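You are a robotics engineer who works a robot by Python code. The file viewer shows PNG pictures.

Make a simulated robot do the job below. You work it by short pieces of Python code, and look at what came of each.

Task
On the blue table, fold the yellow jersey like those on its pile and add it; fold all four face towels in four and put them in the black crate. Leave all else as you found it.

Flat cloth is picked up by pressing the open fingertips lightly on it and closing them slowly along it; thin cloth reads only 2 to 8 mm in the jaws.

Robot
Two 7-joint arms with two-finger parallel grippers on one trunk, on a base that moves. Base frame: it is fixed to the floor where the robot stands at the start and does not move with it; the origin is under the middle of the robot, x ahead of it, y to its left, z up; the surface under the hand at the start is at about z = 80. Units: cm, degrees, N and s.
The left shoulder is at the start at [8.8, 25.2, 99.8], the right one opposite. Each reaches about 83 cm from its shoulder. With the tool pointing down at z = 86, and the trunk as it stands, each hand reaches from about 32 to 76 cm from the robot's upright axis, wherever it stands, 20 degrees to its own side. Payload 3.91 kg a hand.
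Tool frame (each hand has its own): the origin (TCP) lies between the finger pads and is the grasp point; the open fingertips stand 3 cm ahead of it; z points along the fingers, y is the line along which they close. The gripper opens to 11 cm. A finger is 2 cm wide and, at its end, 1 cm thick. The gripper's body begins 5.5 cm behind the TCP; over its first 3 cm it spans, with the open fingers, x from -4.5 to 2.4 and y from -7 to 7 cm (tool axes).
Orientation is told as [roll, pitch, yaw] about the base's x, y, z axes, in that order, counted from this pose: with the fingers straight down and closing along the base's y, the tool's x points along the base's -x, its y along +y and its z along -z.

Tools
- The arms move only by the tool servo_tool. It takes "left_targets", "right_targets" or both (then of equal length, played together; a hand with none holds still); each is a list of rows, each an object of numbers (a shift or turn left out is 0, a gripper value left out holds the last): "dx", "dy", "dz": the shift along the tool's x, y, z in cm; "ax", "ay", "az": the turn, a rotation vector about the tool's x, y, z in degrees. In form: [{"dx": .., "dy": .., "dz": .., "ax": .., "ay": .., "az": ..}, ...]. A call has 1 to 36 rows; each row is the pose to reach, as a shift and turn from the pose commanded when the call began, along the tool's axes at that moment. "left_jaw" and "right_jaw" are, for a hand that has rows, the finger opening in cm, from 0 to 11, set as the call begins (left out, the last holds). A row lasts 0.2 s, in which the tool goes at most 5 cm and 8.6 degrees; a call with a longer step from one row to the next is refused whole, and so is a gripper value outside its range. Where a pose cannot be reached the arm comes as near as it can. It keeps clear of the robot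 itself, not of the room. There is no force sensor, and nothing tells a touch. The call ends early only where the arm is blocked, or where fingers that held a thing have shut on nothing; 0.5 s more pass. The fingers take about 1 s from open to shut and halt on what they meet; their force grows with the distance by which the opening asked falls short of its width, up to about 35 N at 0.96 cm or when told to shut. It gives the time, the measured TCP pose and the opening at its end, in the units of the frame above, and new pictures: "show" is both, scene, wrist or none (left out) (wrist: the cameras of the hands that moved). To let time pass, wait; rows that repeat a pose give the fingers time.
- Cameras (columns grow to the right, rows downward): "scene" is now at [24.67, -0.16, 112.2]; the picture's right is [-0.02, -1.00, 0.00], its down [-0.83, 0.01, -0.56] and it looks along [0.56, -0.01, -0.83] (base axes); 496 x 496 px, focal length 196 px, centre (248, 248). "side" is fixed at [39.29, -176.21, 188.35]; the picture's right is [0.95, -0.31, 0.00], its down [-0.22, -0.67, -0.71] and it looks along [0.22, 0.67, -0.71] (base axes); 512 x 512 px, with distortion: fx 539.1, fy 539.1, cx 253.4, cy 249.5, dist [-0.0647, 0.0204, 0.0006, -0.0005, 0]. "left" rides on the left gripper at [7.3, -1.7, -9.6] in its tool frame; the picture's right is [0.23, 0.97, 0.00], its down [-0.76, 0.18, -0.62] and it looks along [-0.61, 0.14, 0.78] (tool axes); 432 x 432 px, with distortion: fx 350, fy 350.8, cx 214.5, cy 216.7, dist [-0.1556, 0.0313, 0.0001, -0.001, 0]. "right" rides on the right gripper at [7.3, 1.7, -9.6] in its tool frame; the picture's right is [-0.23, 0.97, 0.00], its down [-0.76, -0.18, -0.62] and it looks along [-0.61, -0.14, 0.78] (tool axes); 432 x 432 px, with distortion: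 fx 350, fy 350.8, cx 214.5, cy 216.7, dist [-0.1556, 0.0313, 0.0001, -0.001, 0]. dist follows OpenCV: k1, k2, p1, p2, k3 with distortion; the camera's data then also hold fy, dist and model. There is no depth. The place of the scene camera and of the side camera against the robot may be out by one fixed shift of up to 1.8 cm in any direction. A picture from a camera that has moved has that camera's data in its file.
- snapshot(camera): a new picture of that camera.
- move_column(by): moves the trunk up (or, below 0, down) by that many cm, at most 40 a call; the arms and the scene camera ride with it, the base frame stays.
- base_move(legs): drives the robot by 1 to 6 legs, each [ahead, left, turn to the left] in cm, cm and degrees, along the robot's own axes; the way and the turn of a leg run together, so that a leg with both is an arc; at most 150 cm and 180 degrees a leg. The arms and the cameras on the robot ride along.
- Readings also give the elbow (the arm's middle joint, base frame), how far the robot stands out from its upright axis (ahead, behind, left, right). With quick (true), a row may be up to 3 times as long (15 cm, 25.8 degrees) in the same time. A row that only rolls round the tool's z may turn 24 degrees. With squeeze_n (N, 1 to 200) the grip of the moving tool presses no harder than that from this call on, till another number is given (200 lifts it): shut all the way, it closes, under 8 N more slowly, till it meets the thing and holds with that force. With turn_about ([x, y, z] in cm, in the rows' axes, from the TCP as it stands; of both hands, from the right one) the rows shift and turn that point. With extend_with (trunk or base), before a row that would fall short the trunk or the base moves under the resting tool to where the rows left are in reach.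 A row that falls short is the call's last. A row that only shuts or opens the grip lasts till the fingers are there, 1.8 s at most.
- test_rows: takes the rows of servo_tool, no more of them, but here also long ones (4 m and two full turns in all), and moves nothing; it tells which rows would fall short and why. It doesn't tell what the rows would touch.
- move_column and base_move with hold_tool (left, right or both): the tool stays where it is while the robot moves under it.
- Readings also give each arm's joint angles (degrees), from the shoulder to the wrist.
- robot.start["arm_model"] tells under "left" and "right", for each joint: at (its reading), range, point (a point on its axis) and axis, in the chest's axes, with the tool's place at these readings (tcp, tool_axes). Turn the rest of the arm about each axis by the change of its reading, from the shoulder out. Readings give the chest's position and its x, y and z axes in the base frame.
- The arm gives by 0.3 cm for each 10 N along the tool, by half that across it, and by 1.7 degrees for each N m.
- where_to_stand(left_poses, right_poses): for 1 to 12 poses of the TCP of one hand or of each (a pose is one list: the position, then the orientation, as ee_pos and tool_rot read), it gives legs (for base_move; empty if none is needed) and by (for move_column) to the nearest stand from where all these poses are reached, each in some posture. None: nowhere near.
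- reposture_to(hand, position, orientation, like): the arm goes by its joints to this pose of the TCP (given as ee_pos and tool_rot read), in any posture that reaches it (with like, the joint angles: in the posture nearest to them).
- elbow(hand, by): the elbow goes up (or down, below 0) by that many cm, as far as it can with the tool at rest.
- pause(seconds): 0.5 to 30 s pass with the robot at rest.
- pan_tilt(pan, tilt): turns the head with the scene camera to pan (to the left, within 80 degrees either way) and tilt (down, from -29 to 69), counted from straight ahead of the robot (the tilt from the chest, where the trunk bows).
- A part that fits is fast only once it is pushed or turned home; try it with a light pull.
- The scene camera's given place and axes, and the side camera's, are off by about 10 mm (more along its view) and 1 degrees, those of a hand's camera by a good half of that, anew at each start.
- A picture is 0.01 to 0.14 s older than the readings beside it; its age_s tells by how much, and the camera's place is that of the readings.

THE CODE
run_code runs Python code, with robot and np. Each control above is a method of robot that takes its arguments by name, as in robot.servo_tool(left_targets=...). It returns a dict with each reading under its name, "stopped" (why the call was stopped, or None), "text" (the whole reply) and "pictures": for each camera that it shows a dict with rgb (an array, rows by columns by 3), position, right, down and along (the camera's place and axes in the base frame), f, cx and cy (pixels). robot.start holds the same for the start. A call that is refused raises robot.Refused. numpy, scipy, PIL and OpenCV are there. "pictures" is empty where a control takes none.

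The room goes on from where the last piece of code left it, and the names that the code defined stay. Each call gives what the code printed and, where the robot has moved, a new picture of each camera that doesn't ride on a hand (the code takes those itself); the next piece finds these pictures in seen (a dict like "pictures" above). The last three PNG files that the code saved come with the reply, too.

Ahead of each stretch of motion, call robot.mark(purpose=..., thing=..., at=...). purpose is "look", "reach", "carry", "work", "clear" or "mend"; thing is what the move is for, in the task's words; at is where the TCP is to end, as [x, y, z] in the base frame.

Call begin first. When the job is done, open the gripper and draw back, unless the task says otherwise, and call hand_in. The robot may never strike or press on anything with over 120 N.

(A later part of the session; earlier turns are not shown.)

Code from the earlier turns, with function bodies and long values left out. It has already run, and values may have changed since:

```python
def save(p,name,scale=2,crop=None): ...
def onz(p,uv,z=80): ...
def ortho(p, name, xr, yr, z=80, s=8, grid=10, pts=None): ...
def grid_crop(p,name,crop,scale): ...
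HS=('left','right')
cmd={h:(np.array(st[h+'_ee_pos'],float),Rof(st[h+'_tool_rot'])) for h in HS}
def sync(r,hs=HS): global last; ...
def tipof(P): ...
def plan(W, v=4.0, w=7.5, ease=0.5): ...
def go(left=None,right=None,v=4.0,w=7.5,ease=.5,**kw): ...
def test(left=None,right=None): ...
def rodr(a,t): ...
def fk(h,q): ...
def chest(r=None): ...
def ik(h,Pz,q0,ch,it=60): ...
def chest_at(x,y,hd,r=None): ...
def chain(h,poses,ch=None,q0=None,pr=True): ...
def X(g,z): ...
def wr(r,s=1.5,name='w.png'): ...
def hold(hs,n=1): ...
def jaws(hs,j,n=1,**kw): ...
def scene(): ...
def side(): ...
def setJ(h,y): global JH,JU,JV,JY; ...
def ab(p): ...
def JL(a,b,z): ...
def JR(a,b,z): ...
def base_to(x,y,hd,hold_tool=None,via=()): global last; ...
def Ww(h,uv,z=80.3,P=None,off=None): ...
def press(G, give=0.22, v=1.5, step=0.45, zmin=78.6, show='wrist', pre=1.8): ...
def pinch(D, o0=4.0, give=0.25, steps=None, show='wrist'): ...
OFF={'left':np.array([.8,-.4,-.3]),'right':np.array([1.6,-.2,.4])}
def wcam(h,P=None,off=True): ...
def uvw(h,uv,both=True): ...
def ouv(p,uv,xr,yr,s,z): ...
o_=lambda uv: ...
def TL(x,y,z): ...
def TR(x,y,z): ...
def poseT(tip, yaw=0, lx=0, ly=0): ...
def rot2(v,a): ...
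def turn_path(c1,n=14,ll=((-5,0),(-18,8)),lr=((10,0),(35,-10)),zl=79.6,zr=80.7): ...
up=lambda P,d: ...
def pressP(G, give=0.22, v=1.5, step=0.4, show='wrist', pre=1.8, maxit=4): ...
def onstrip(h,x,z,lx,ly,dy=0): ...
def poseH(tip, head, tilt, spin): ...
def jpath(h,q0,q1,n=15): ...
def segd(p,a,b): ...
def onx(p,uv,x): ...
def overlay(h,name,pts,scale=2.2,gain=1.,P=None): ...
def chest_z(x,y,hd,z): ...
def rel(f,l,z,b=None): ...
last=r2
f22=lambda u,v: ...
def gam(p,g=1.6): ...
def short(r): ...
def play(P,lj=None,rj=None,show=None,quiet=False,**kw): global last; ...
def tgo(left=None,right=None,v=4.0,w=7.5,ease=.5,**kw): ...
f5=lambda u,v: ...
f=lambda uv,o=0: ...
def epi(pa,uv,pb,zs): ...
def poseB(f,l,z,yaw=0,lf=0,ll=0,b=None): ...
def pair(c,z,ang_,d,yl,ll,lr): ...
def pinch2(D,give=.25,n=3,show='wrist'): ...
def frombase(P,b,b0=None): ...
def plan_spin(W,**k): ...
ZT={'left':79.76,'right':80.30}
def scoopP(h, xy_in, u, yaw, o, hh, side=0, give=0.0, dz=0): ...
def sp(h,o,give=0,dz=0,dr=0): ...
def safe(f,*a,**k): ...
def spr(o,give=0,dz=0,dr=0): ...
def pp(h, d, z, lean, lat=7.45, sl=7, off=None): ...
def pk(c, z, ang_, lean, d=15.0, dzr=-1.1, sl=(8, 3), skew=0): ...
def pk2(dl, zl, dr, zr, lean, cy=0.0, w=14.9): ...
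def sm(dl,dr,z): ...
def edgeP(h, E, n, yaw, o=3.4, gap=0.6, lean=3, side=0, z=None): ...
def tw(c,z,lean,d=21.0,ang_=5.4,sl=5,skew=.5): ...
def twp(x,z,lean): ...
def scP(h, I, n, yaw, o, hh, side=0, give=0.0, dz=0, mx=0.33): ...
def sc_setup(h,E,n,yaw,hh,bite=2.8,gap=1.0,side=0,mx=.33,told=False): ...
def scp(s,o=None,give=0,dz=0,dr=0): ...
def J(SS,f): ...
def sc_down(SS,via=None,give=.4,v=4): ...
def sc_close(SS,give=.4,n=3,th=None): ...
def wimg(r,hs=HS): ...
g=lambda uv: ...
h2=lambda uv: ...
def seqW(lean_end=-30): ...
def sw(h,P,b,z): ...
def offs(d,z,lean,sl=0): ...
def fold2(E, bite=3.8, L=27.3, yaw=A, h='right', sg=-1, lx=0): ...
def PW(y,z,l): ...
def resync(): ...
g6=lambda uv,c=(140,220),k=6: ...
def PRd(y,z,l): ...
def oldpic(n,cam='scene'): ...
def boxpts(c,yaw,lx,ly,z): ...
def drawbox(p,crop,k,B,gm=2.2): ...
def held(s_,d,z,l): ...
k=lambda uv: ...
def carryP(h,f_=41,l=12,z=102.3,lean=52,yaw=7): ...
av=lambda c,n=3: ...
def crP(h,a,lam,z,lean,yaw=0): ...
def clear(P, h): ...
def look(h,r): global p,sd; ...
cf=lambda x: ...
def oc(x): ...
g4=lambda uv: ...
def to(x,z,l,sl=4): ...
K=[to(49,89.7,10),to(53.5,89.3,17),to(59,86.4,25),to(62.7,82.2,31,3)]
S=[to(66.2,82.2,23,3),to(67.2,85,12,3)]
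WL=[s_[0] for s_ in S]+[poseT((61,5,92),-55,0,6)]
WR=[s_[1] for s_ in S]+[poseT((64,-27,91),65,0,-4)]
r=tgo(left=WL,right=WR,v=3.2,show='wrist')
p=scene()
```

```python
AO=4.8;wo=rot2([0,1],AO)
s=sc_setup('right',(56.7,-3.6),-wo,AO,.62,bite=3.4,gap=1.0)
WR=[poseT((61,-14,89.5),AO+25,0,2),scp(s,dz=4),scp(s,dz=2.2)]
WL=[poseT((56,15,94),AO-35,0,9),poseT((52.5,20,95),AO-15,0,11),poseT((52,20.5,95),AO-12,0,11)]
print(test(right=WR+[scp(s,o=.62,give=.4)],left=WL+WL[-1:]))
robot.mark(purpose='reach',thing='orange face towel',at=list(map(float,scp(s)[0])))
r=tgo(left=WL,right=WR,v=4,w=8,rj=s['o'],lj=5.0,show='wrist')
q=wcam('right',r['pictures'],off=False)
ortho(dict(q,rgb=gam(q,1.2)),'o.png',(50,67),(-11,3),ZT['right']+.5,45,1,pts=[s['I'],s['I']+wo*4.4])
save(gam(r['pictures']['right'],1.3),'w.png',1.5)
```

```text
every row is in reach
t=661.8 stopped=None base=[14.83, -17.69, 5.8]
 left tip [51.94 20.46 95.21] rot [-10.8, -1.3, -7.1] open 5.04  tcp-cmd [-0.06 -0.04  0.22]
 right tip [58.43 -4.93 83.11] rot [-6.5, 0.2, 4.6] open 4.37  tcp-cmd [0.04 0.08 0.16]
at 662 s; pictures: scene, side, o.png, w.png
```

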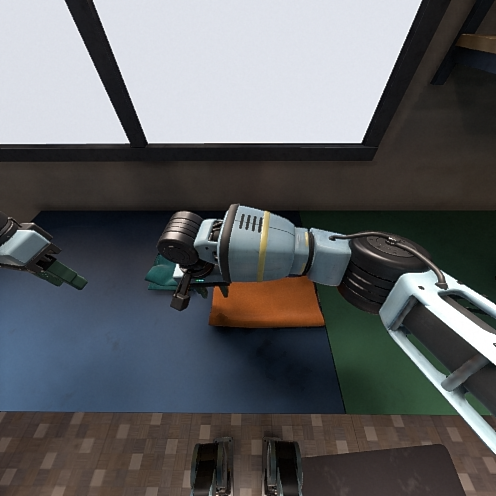

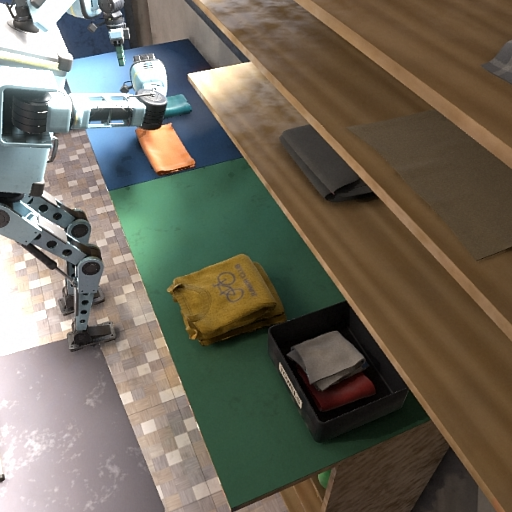

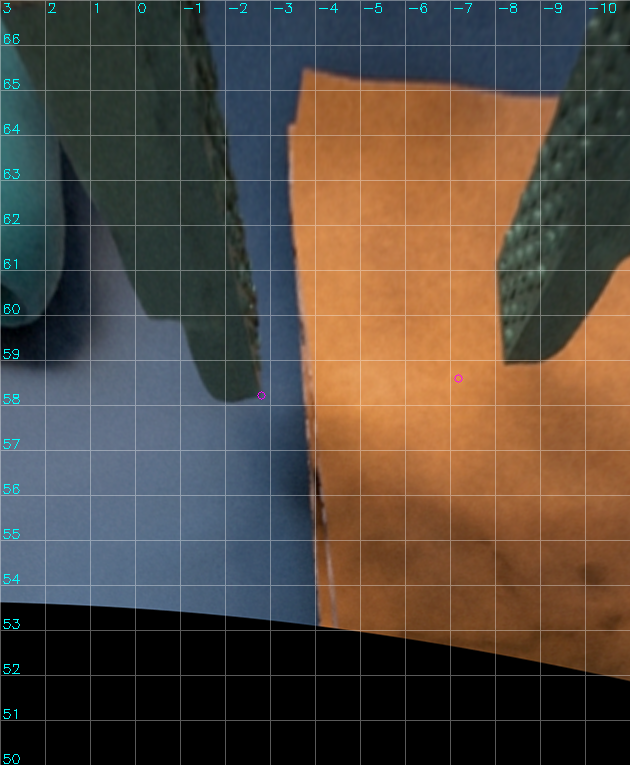

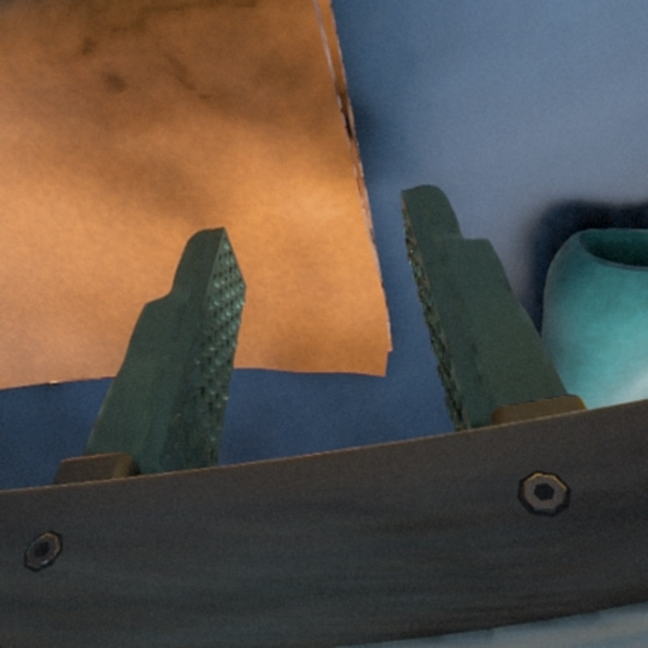

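```python
sync(last)
r=play(plan({'right':[scp(s,give=.4)]},v=1.2),show='wrist');a=wimg(r)
r=sc_close([s]);b_=wimg(r)
t0=tipof(cmd['right'])
robot.mark(purpose='work',thing='orange face towel',at=[58.7,-8,88])
r=go(right=poseT(X(t0[:2]-1.5*wo,85),AO,0,6),v=2.5,show='wrist')
save(gam(np.hstack([a,b_,wimg(r)]),1.3),'w.png',1.2)
p=scene();save(gam(p,1.3),'s.png',5,crop=(180,210,370,370))
```

```text
t=662.7 stopped=None base=[14.83, -17.69, 5.8]
 left tip [51.94 20.43 95.25] rot [-10.7, -1.4, -7.2] open 5.04  tcp-cmd [ 0.   -0.04  0.04]
 right tip [58.48 -5.   80.67] rot [-6.4, -0.4, 4.9] open 4.33  tcp-cmd [ 0.06 -0.    0.32]
t=665.3 stopped=None base=[14.83, -17.69, 5.8]
 left tip [51.92 20.47 95.23] rot [-10.8, -1.4, -7.2] open 5.04  tcp-cmd [-0.02  0.01  0.02]
 right tip [58.52 -6.35 80.77] rot [-19.1, -0.2, 5.0] open 0.89  tcp-cmd [-0.03  0.16  0.27]
t=666.4 stopped=None base=[14.83, -17.69, 5.8]
 left tip [51.97 20.46 95.23] rot [-10.8, -1.4, -7.2] open 5.04  tcp-cmd [0.03 0.   0.02]
 right tip [58.72 -8.08 84.99] rot [-6.1, 0.4, 5.1] open 0.82  tcp-cmd [ 0.06 -0.06 -0.01]
at 666 s; pictures: scene, side, w.png, s.png
```

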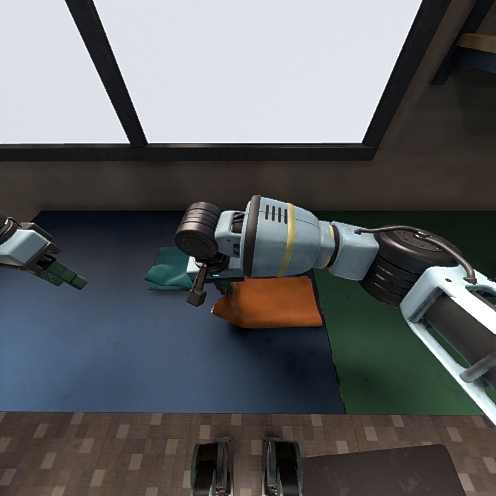

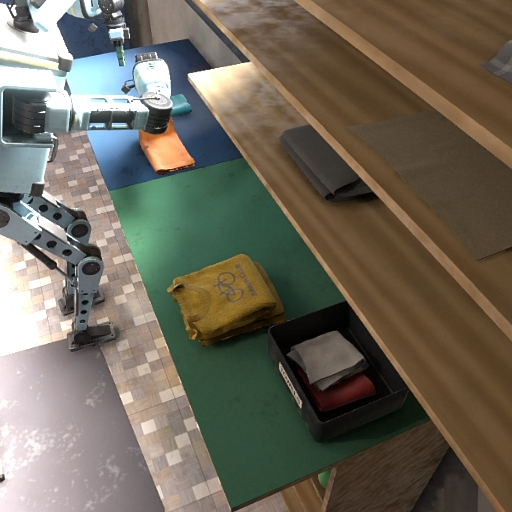

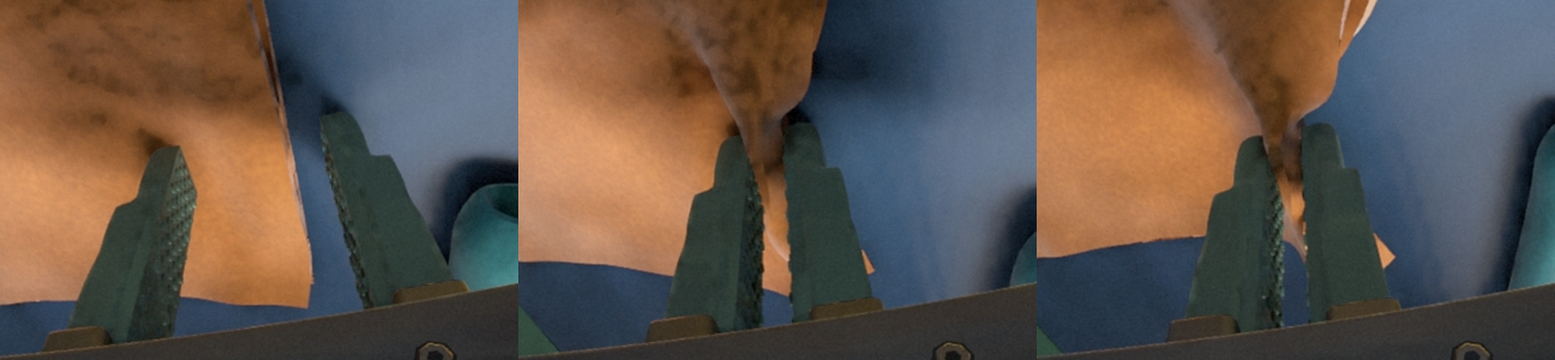

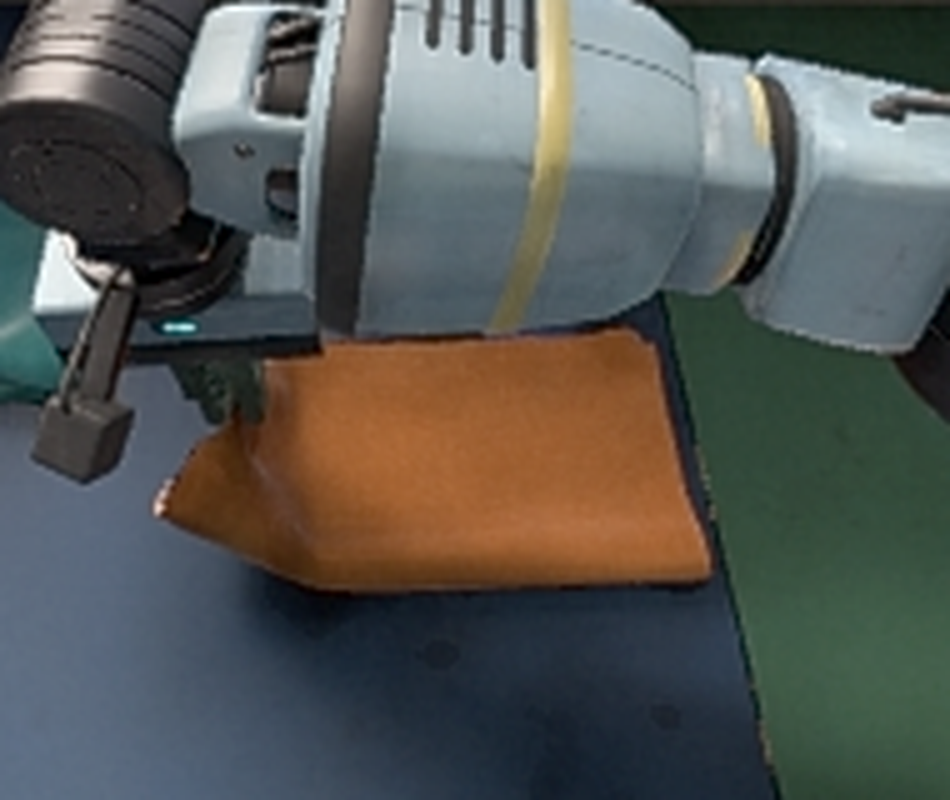

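```python
E1=onz(p,g6((655,348),(180,210),5),80.5);E2=onz(p,g6((710,575),(180,210),5),80.6);print(E1.round(1),E2.round(1))
ye=(E1[1]+E2[1])/2+2.7+OFF['right'][1];print(ye);assert -29.3<ye<-27.3
def PO(y,z,l): return poseT((58.55-(y+6.5)*np.tan(np.radians(5.0)),y,z),AO,*(-wo*l))
robot.mark(purpose='work',thing='orange face towel',at=list(map(float,PO(ye,83,32)[0])))
r=tgo(right=[PO(-11.8,88.2,2),PO(-17.8,89.2,12),PO(-24,86.8,23),PO(ye,83.0,32)],v=3,show='wrist')
save(gam(r['pictures']['right'],1.3),'w.png',1.5)
p=scene();save(gam(p,1.3),'s.png',6,crop=(220,230,380,360))
```

```text
[ 65.3 -30.4  80.5] [ 52.7 -31.8  80.6]
-28.591348107597412
t=668.7 stopped=None base=[14.83, -17.69, 5.9]
 left tip [51.96 20.47 95.23] rot [-10.7, -1.4, -7.2] open 5.04  tcp-cmd [0.02 0.   0.02]
 right tip [ 60.6  -28.68  83.01] rot [32.0, -0.2, 5.0] open 0.76  tcp-cmd [ 0.11 -0.08  0.01]
at 669 s; pictures: scene, side, w.png, s.png
```

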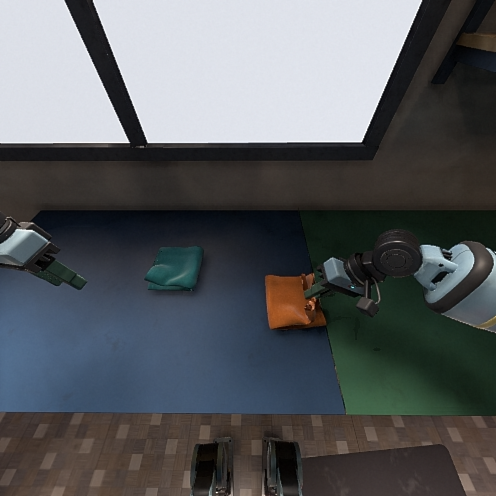

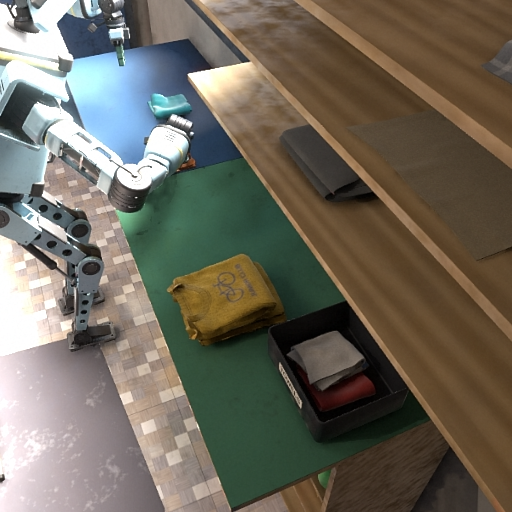

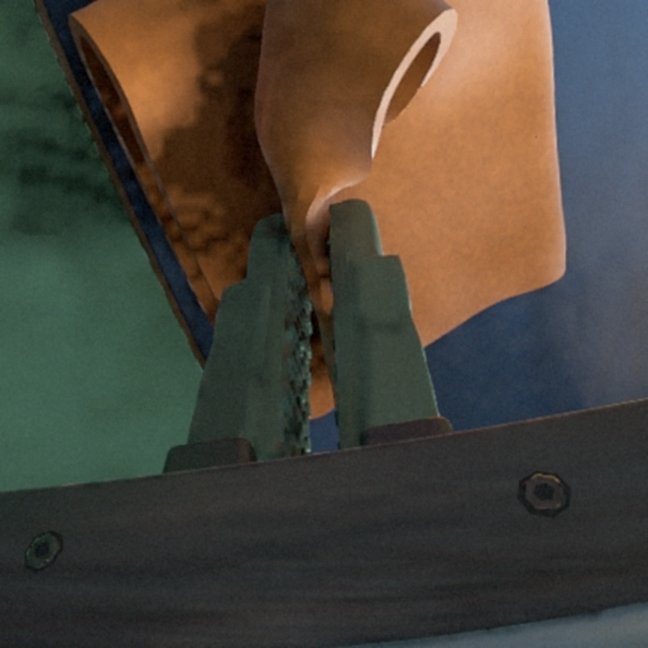

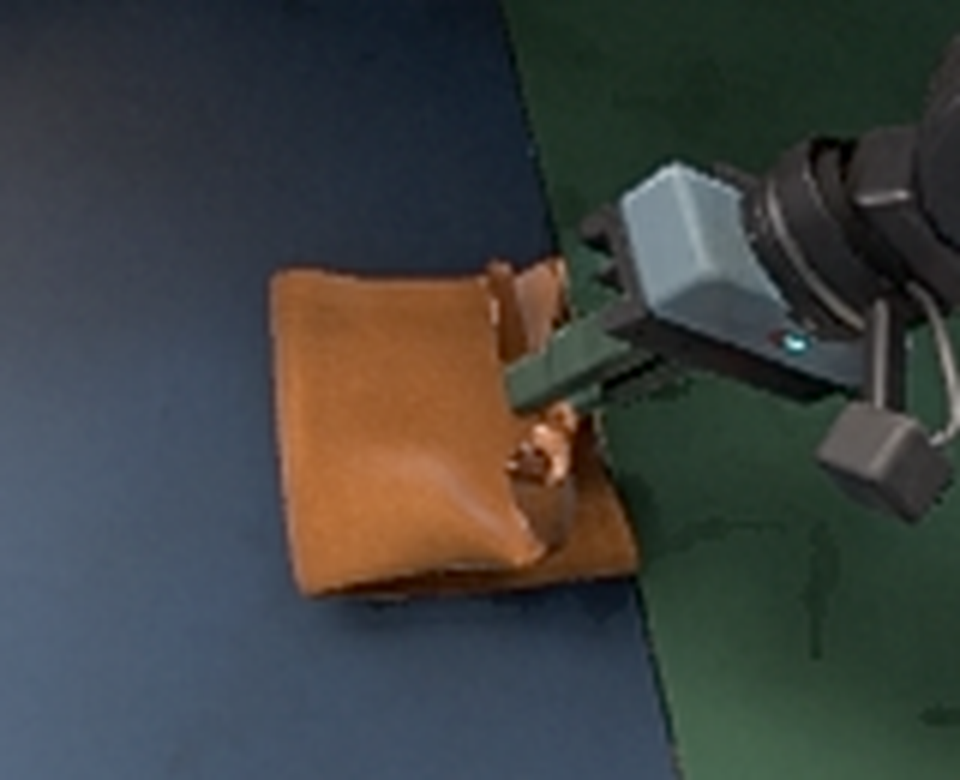

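```python
robot.mark(purpose='clear',thing='orange face towel',at=[63,-28,95])
r=safe(jaws,['right'],2.4,quiet=True)
r=tgo(right=[PO(ye-4.4,82.6,27),PO(ye-6.5,85.5,15),poseT((63,-32,92),AO,0,-4)],v=2.8,show='wrist')
save(gam(r['pictures']['right'],1.3),'w.png',1.5)
p=scene();save(gam(p,1.3),'s.png',5,crop=(135,220,375,360))
ortho(dict(p,rgb=gam(p,1.2)),'o.png',(45,80),(-37,20),81,20,2)
```

```text
t=671.2 stopped=None base=[14.83, -17.69, 5.8]
 left tip [51.96 20.43 95.22] rot [-10.7, -1.3, -7.2] open 5.04  tcp-cmd [ 0.02 -0.04  0.01]
 right tip [ 63.09 -32.05  91.91] rot [4.0, -0.4, 4.9] open 2.35  tcp-cmd [ 0.09 -0.05 -0.09]
at 671 s; pictures: scene, side, w.png, s.png, o.png
```

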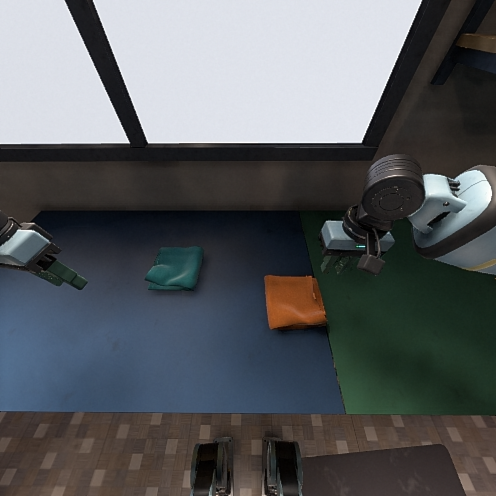

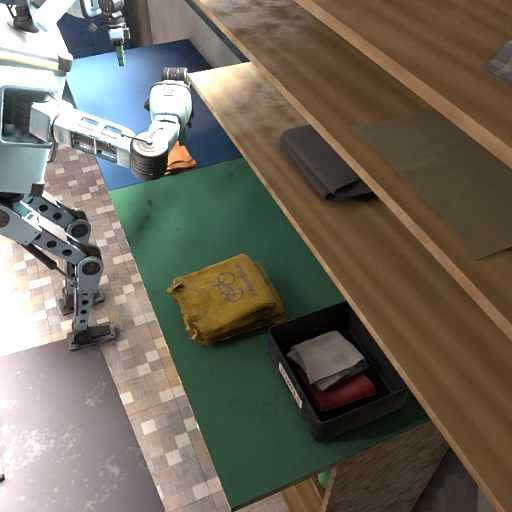

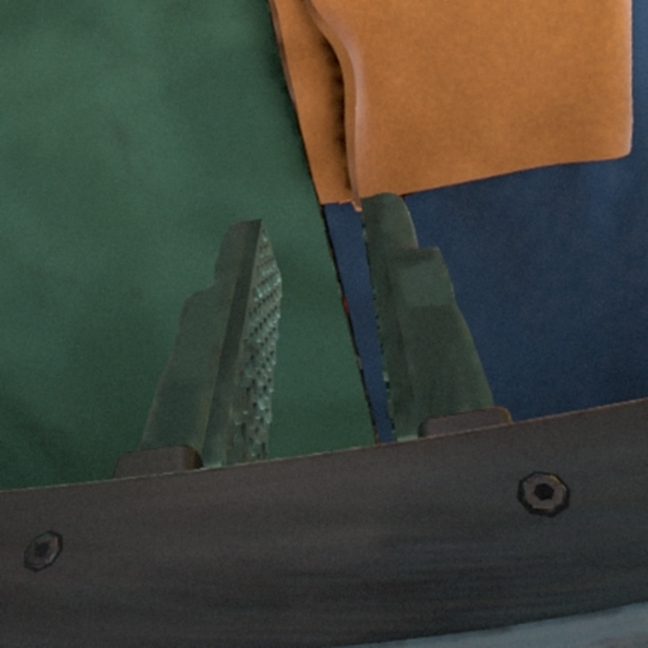

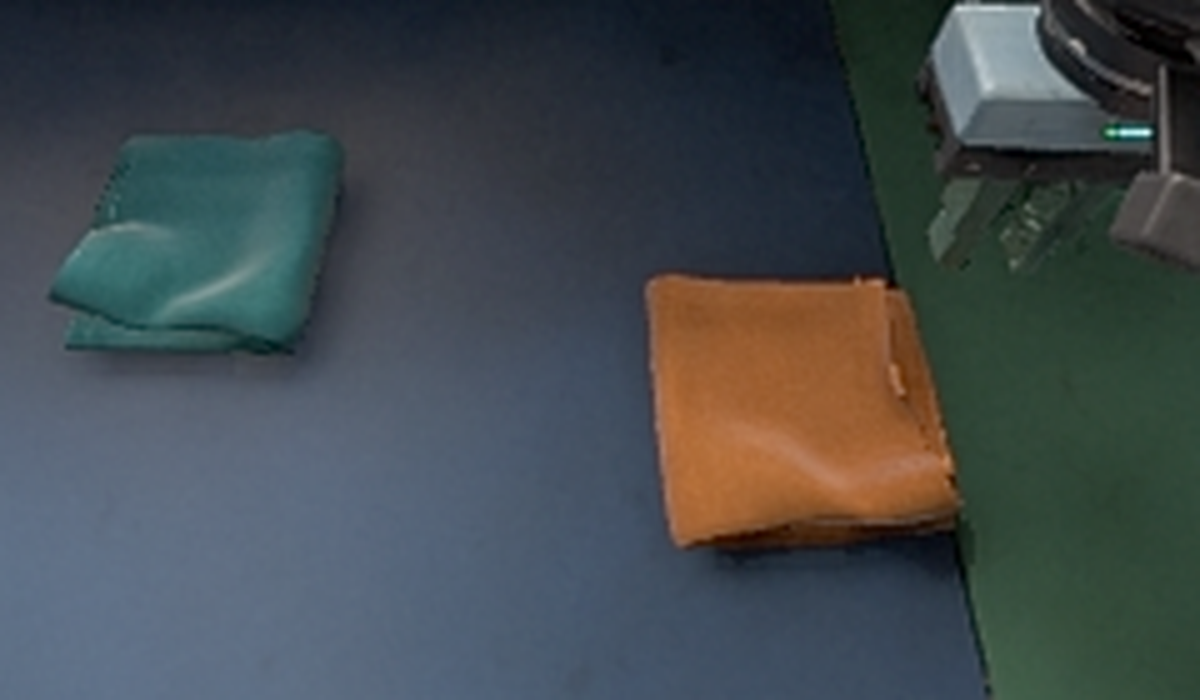

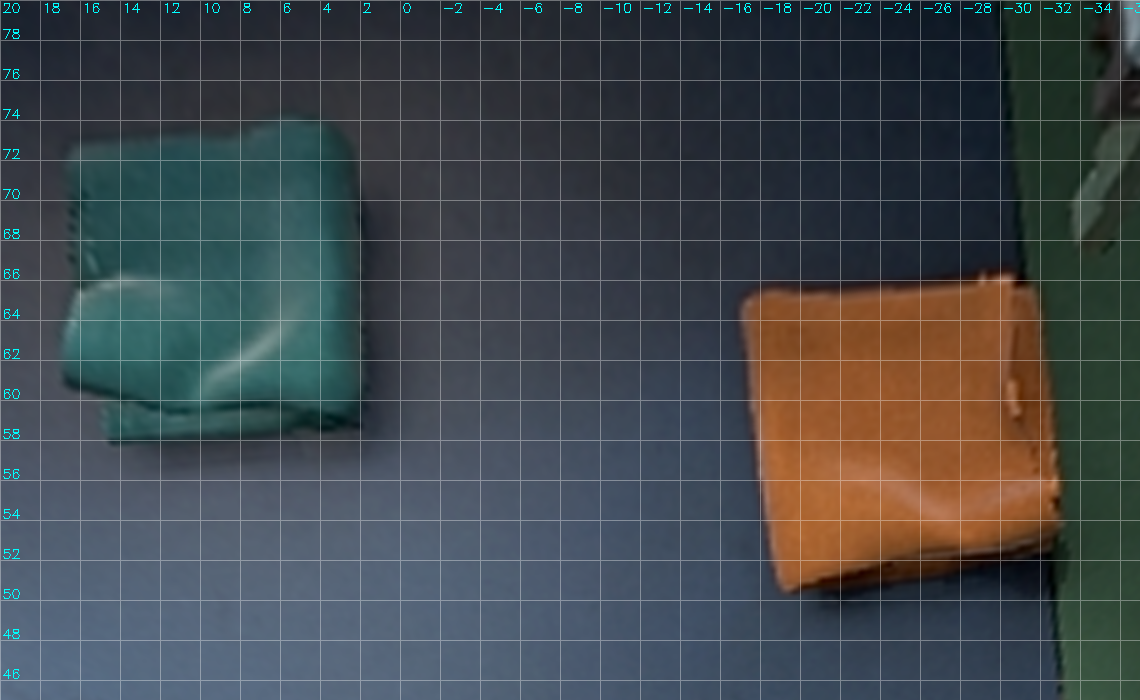

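```python
im=av('right',4);save(gam(im,1.1),'w.png',5,crop=(150,0,330,160))
im=av('scene',4);grid_crop(dict(rgb=gam(im,1.1)),'a.png',(255,265,340,340),11)
im=av('side',4);grid_crop(dict(rgb=gam(im,.9)),'c.png',(155,135,205,182),14)
```

```text
at 671 s; pictures: w.png, a.png, c.png
```

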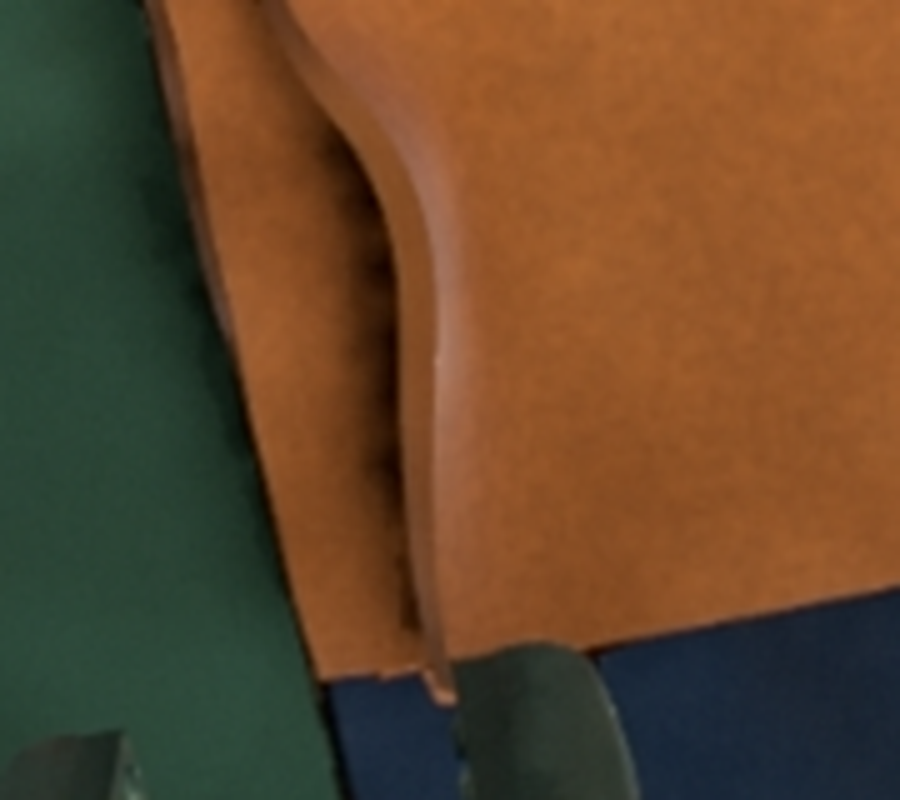

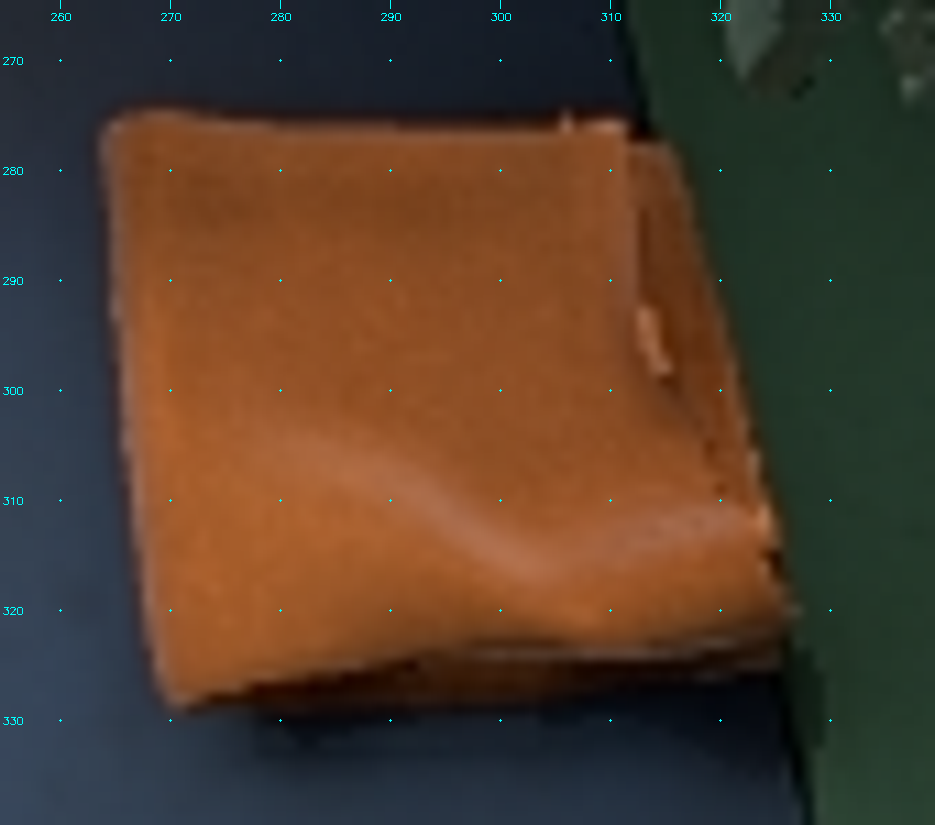

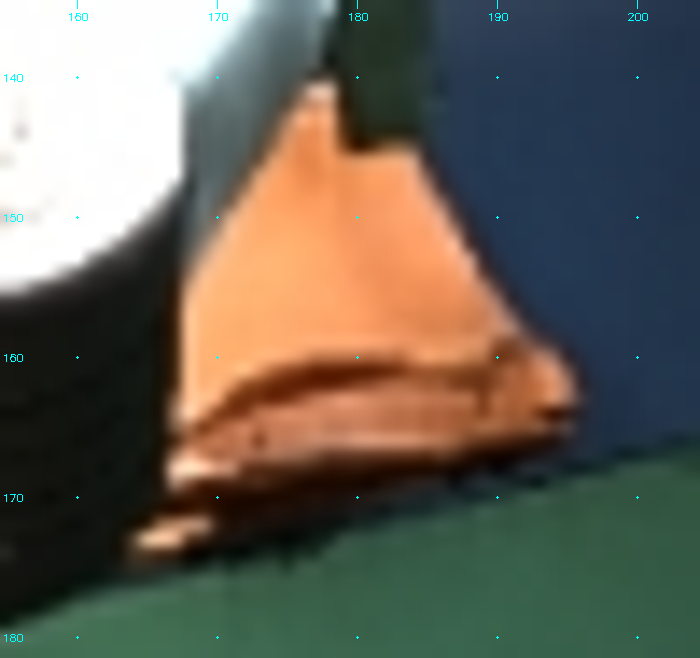

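```python
sT=sc_setup('right',(66.3,1.6),rot2([0,1],3),3,1.2,bite=3.9,gap=1.2)
WR=[poseT((65.5,-10,92),AO,0,-9),scp(sT,dz=6),scp(sT,dz=3.4)]
print(test(right=WR+[scp(sT,give=.4),scp(sT,o=1.2,give=.4)]))
robot.mark(purpose='reach',thing='teal face towel',at=list(map(float,scp(sT)[0])))
r=tgo(right=WR,v=4,rj=sT['o'],show='wrist');sync(r)
q=wcam('right',r['pictures'],off=False)
ortho(dict(q,rgb=gam(q,1.3)),'o.png',(59,77),(-4,10),ZT['right']+1.2,42,1,pts=[sT['I'],sT['I']-sT['n']*sT['o']])
save(gam(r['pictures']['right'],1.3),'w.png',1.5)
```

```text
every row is in reach
t=674.1 stopped=None base=[14.83, -17.68, 5.8]
 left tip [51.96 20.46 95.23] rot [-10.7, -1.3, -7.2] open 5.04  tcp-cmd [ 0.02 -0.01  0.02]
 right tip [67.86  2.77 84.49] rot [11.4, -0.2, 3.2] open 5.05  tcp-cmd [ 0.02 -0.03  0.01]
at 674 s; pictures: scene, side, o.png, w.png
```

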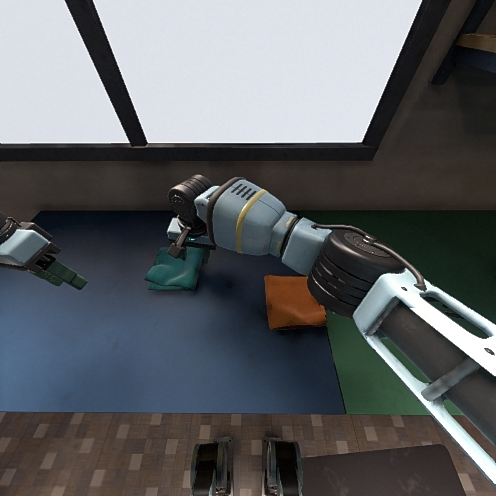

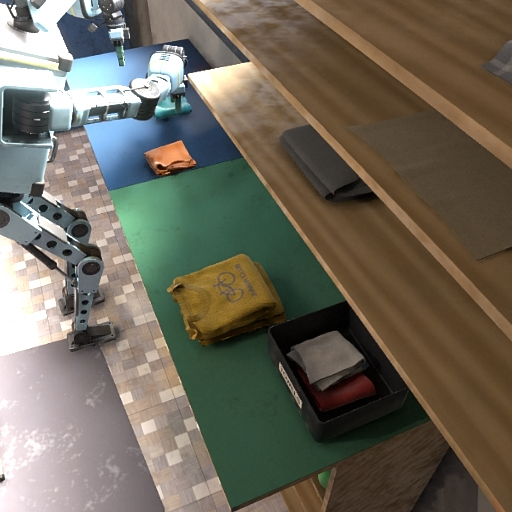

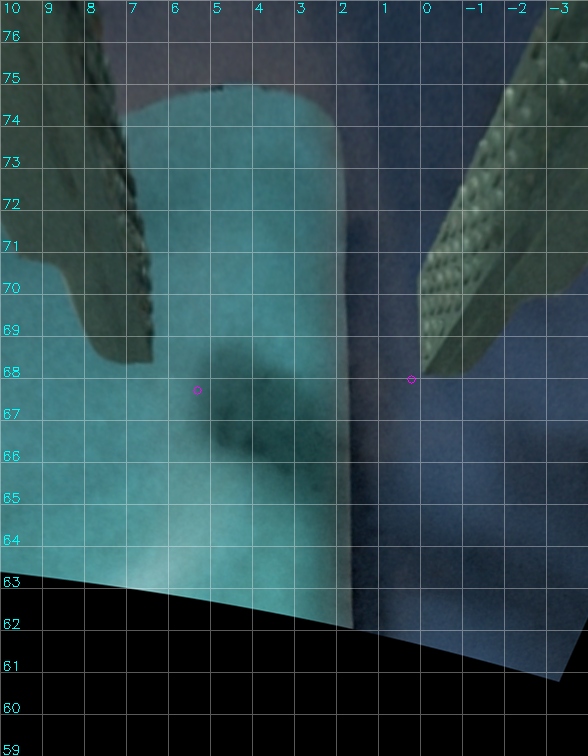

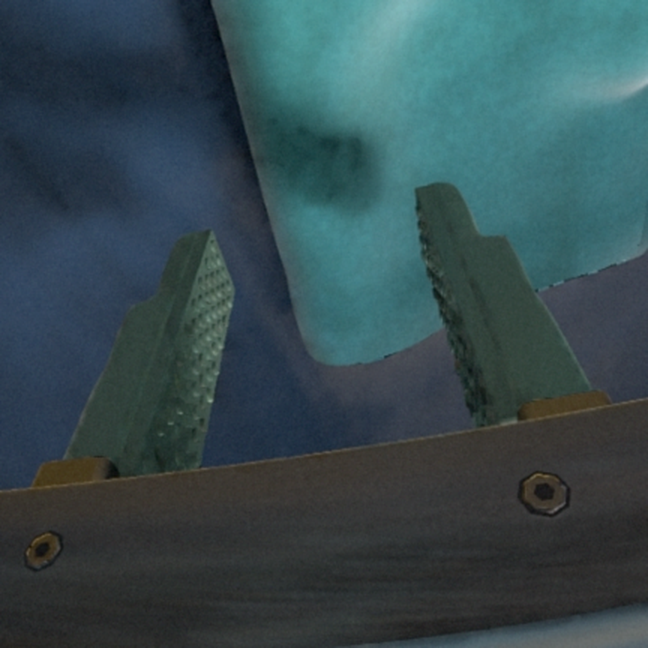

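```python
sT['I']=sT['I']+[-.3,.25]
r=play(plan({'right':[scp(sT,give=.4)]},v=1.2),show='wrist');a=wimg(r)
r=sc_close([sT]);b_=wimg(r)
T0={h:tipof(cmd[h]) for h in HS}
robot.mark(purpose='carry',thing='teal face towel',at=[67,5,89])
r=go(right=held(sT,1.2,85.5,20),v=2.2,show='wrist')
save(gam(np.hstack([a,b_,wimg(r)]),1.3),'w.png',1.2)
p=scene();save(gam(p,1.4),'s.png',7,crop=(120,200,240,310))
```

```text
t=675.2 stopped=None base=[14.83, -17.69, 5.8]
 left tip [51.93 20.43 95.28] rot [-10.7, -1.4, -7.2] open 5.04  tcp-cmd [-0.03 -0.03  0.05]
 right tip [67.53  3.04 80.96] rot [11.5, -0.3, 3.1] open 5.05  tcp-cmd [-0.01 -0.02  0.28]
t=677.9 stopped=None base=[14.83, -17.69, 5.8]
 left tip [51.94 20.44 95.25] rot [-10.7, -1.4, -7.2] open 5.04  tcp-cmd [-0.02 -0.02  0.02]
 right tip [67.44  4.56 81.24] rot [19.5, 0.2, 2.9] open 0.93  tcp-cmd [ 0.   -0.04  0.26]
t=678.9 stopped=None base=[14.83, -17.69, 5.8]
 left tip [51.96 20.46 95.25] rot [-10.7, -1.4, -7.2] open 5.04  tcp-cmd [0.   0.   0.02]
 right tip [67.34  5.86 85.94] rot [19.8, 0.3, 3.0] open 0.89  tcp-cmd [-0.03  0.09  0.04]
at 679 s; pictures: scene, side, w.png, s.png
```

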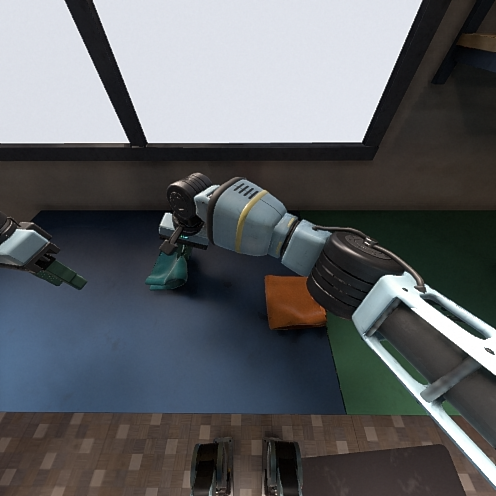

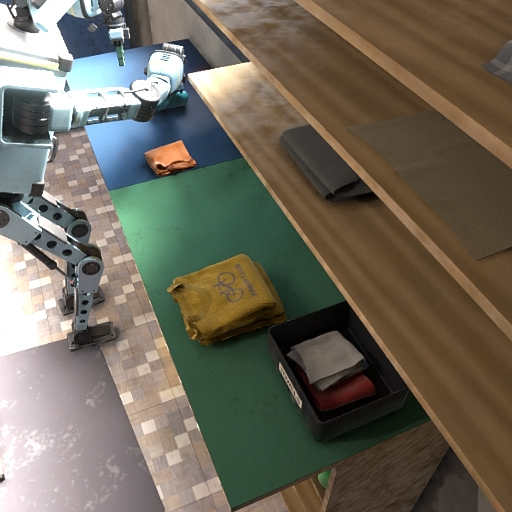

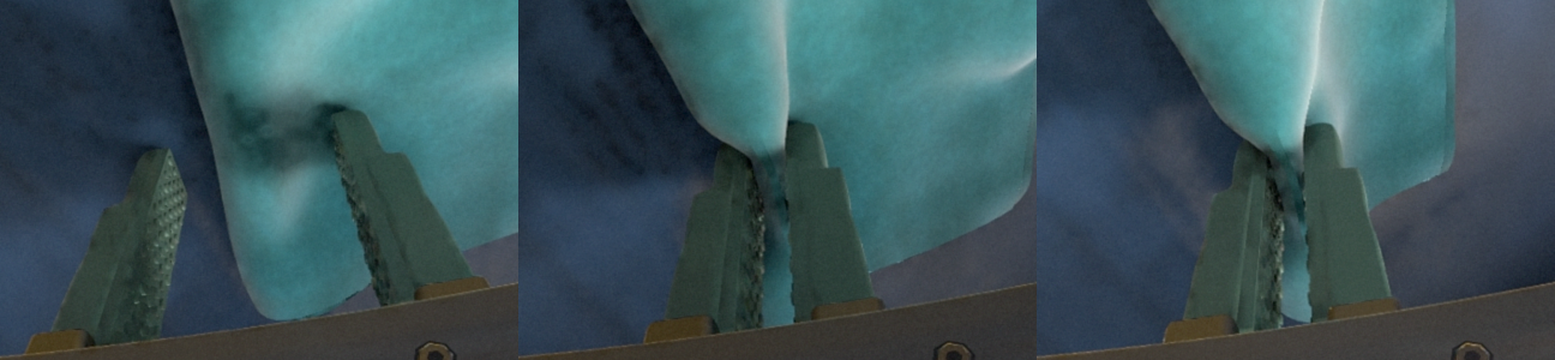

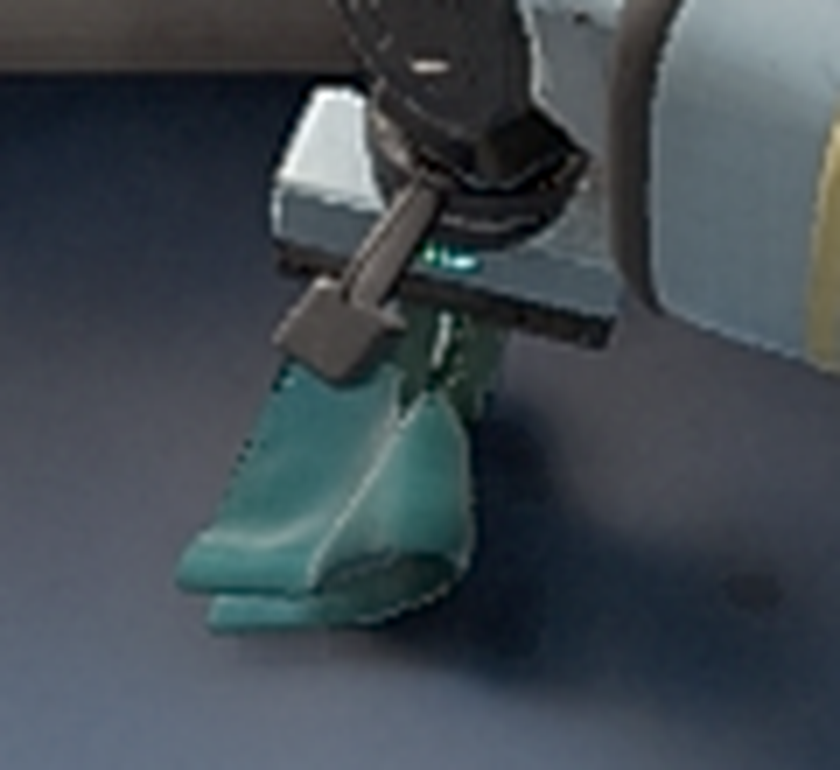

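```python
nO=-rot2([0,1],7)
sO=sc_setup('left',(57.9,-17.9),nO,7,1.15,bite=3.9,gap=1.2)
WR=[held(sT,3.5,91,22),poseT((65.5,3,98),AO,0,-30),poseT((59,-18,102),AO,0,-44),poseT((53.5,-37,102.5),AO+3,0,-51),poseT((53,-39,102.5),AO+4,0,-52),poseT((53,-39,102.5),AO+4,0,-52)]
c0=cmd['left']
WL=[c0,c0,poseT((54,10,94.5),AO-5,0,11),poseT((57,-10,92),6,0,11),scp(sO,dz=6.5),scp(sO,dz=3.2)]
robot.mark(purpose='reach',thing='orange face towel',at=list(map(float,scp(sO)[0])))
r=tgo(left=WL,right=WR,v=3.3,w=6,lj=sO['o'],show='wrist');sync(r)
q=wcam('left',r['pictures'],off=False)
ortho(dict(q,rgb=gam(q,1.2)),'o.png',(50,68),(-26,-12),ZT['left']+1.1,42,1,pts=[sO['I'],sO['I']-sO['n']*sO['o']])
wr(r);print(r['right_elbow'])
```

```text
t=684.5 stopped=None base=[14.83, -17.69, 5.8]
 left tip [ 59.04 -19.66  83.68] rot [-11.0, -0.1, 7.1] open 5.04  tcp-cmd [0.16 0.03 0.04]
 right tip [ 52.99 -39.   102.47] rot [51.6, -6.8, 5.3] open 0.85  tcp-cmd [-0.01  0.   -0.03]
[28.29, -74.71, 118.8]
at 685 s; pictures: scene, side, o.png, w.png
```

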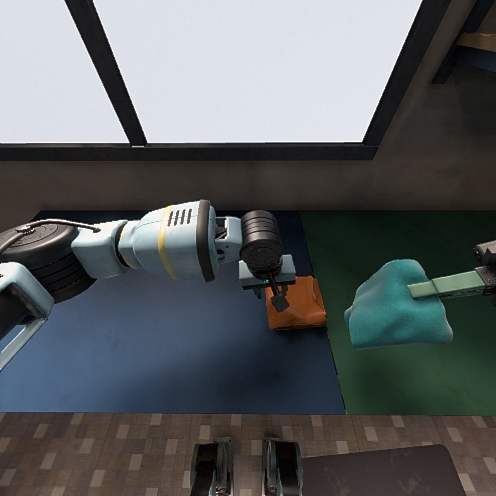

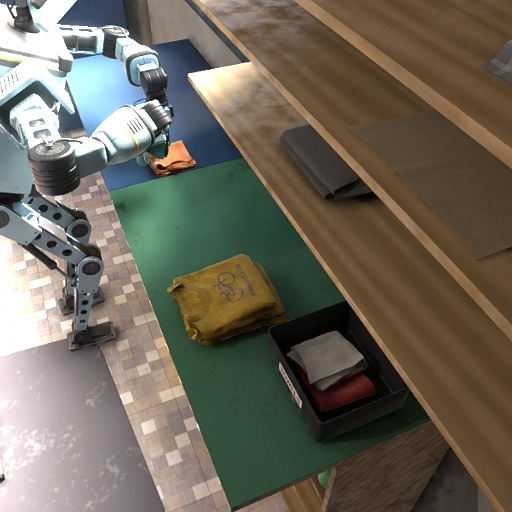

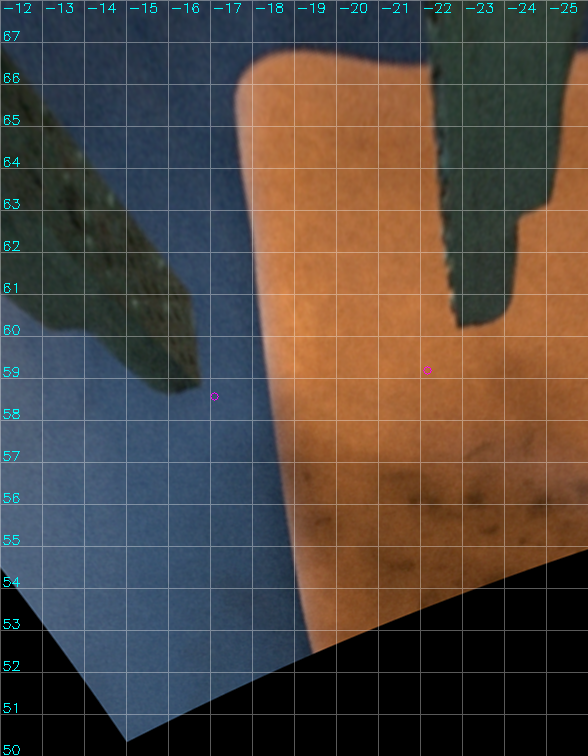

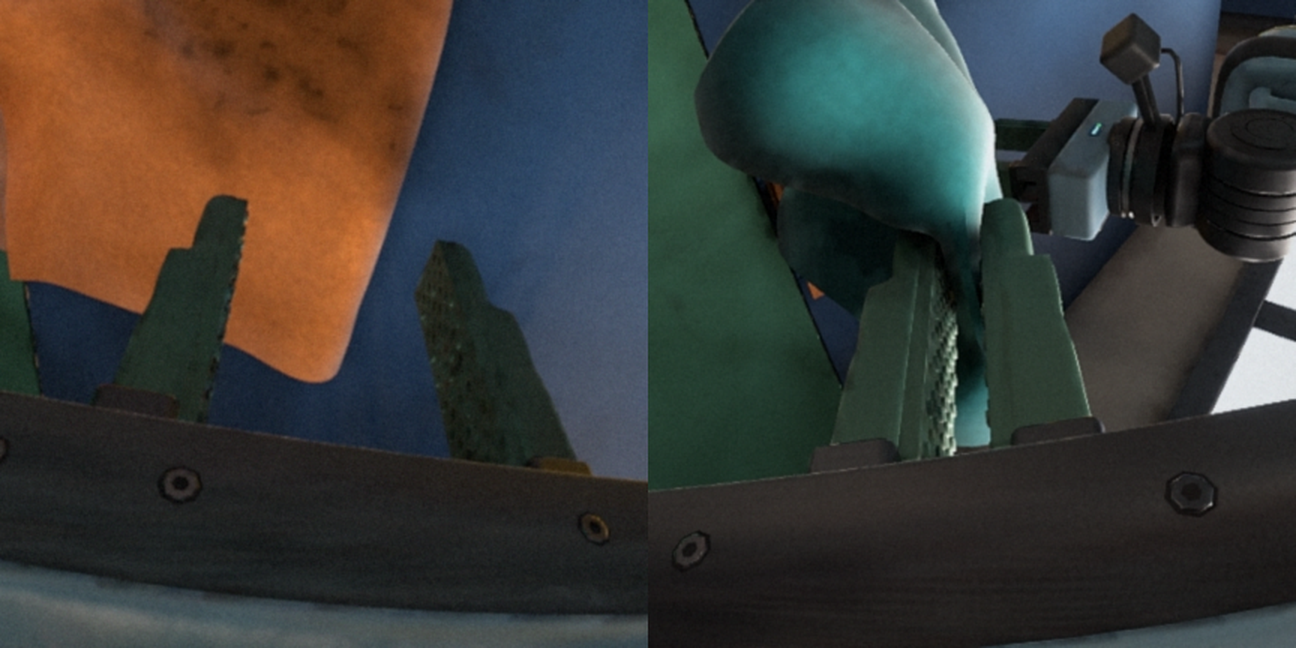

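```python
sO['I']=sO['I']+[.3,-.1]
r=play(plan({'left':[scp(sO,give=.4)]},v=1.2),show='wrist');a=wimg(r)
r=sc_close([sO]);b_=wimg(r)
T0={h:tipof(cmd[h]) for h in HS}
robot.mark(purpose='carry',thing='orange face towel',at=[59,-21,88])
r=go(left=held(sO,1.2,85.5,20),v=2.2,show='wrist')
save(gam(np.hstack([a,b_,wimg(r)]),1.3),'w.png',1.2)
p=scene();save(gam(p,1.3),'s.png',6,crop=(220,220,360,350))
```

```text
t=686.1 stopped=None base=[14.83, -17.68, 5.9]
 left tip [ 59.18 -19.79  80.49] rot [-10.9, -0.2, 7.1] open 5.03  tcp-cmd [-0.   -0.01  0.46]
 right tip [ 52.91 -38.96 102.51] rot [51.5, -6.8, 5.3] open 0.85  tcp-cmd [-0.08  0.04  0.04]
t=688.4 stopped=None base=[14.83, -17.69, 5.8]
 left tip [ 59.43 -21.46  80.97] rot [-19.7, -0.1, 7.0] open 0.89  tcp-cmd [ 0.06 -0.1   0.64]
 right tip [ 52.9  -39.   102.49] rot [51.6, -6.8, 5.3] open 0.85  tcp-cmd [-0.09  0.    0.02]
t=689.7 stopped=None base=[14.83, -17.68, 5.8]
 left tip [ 59.48 -22.48  85.15] rot [-19.6, 0.0, 6.9] open 0.85  tcp-cmd [-0.02  0.03 -0.04]
 right tip [ 52.98 -38.99 102.51] rot [51.6, -6.8, 5.3] open 0.85  tcp-cmd [-0.01  0.01  0.04]
at 690 s; pictures: scene, side, w.png, s.png
```

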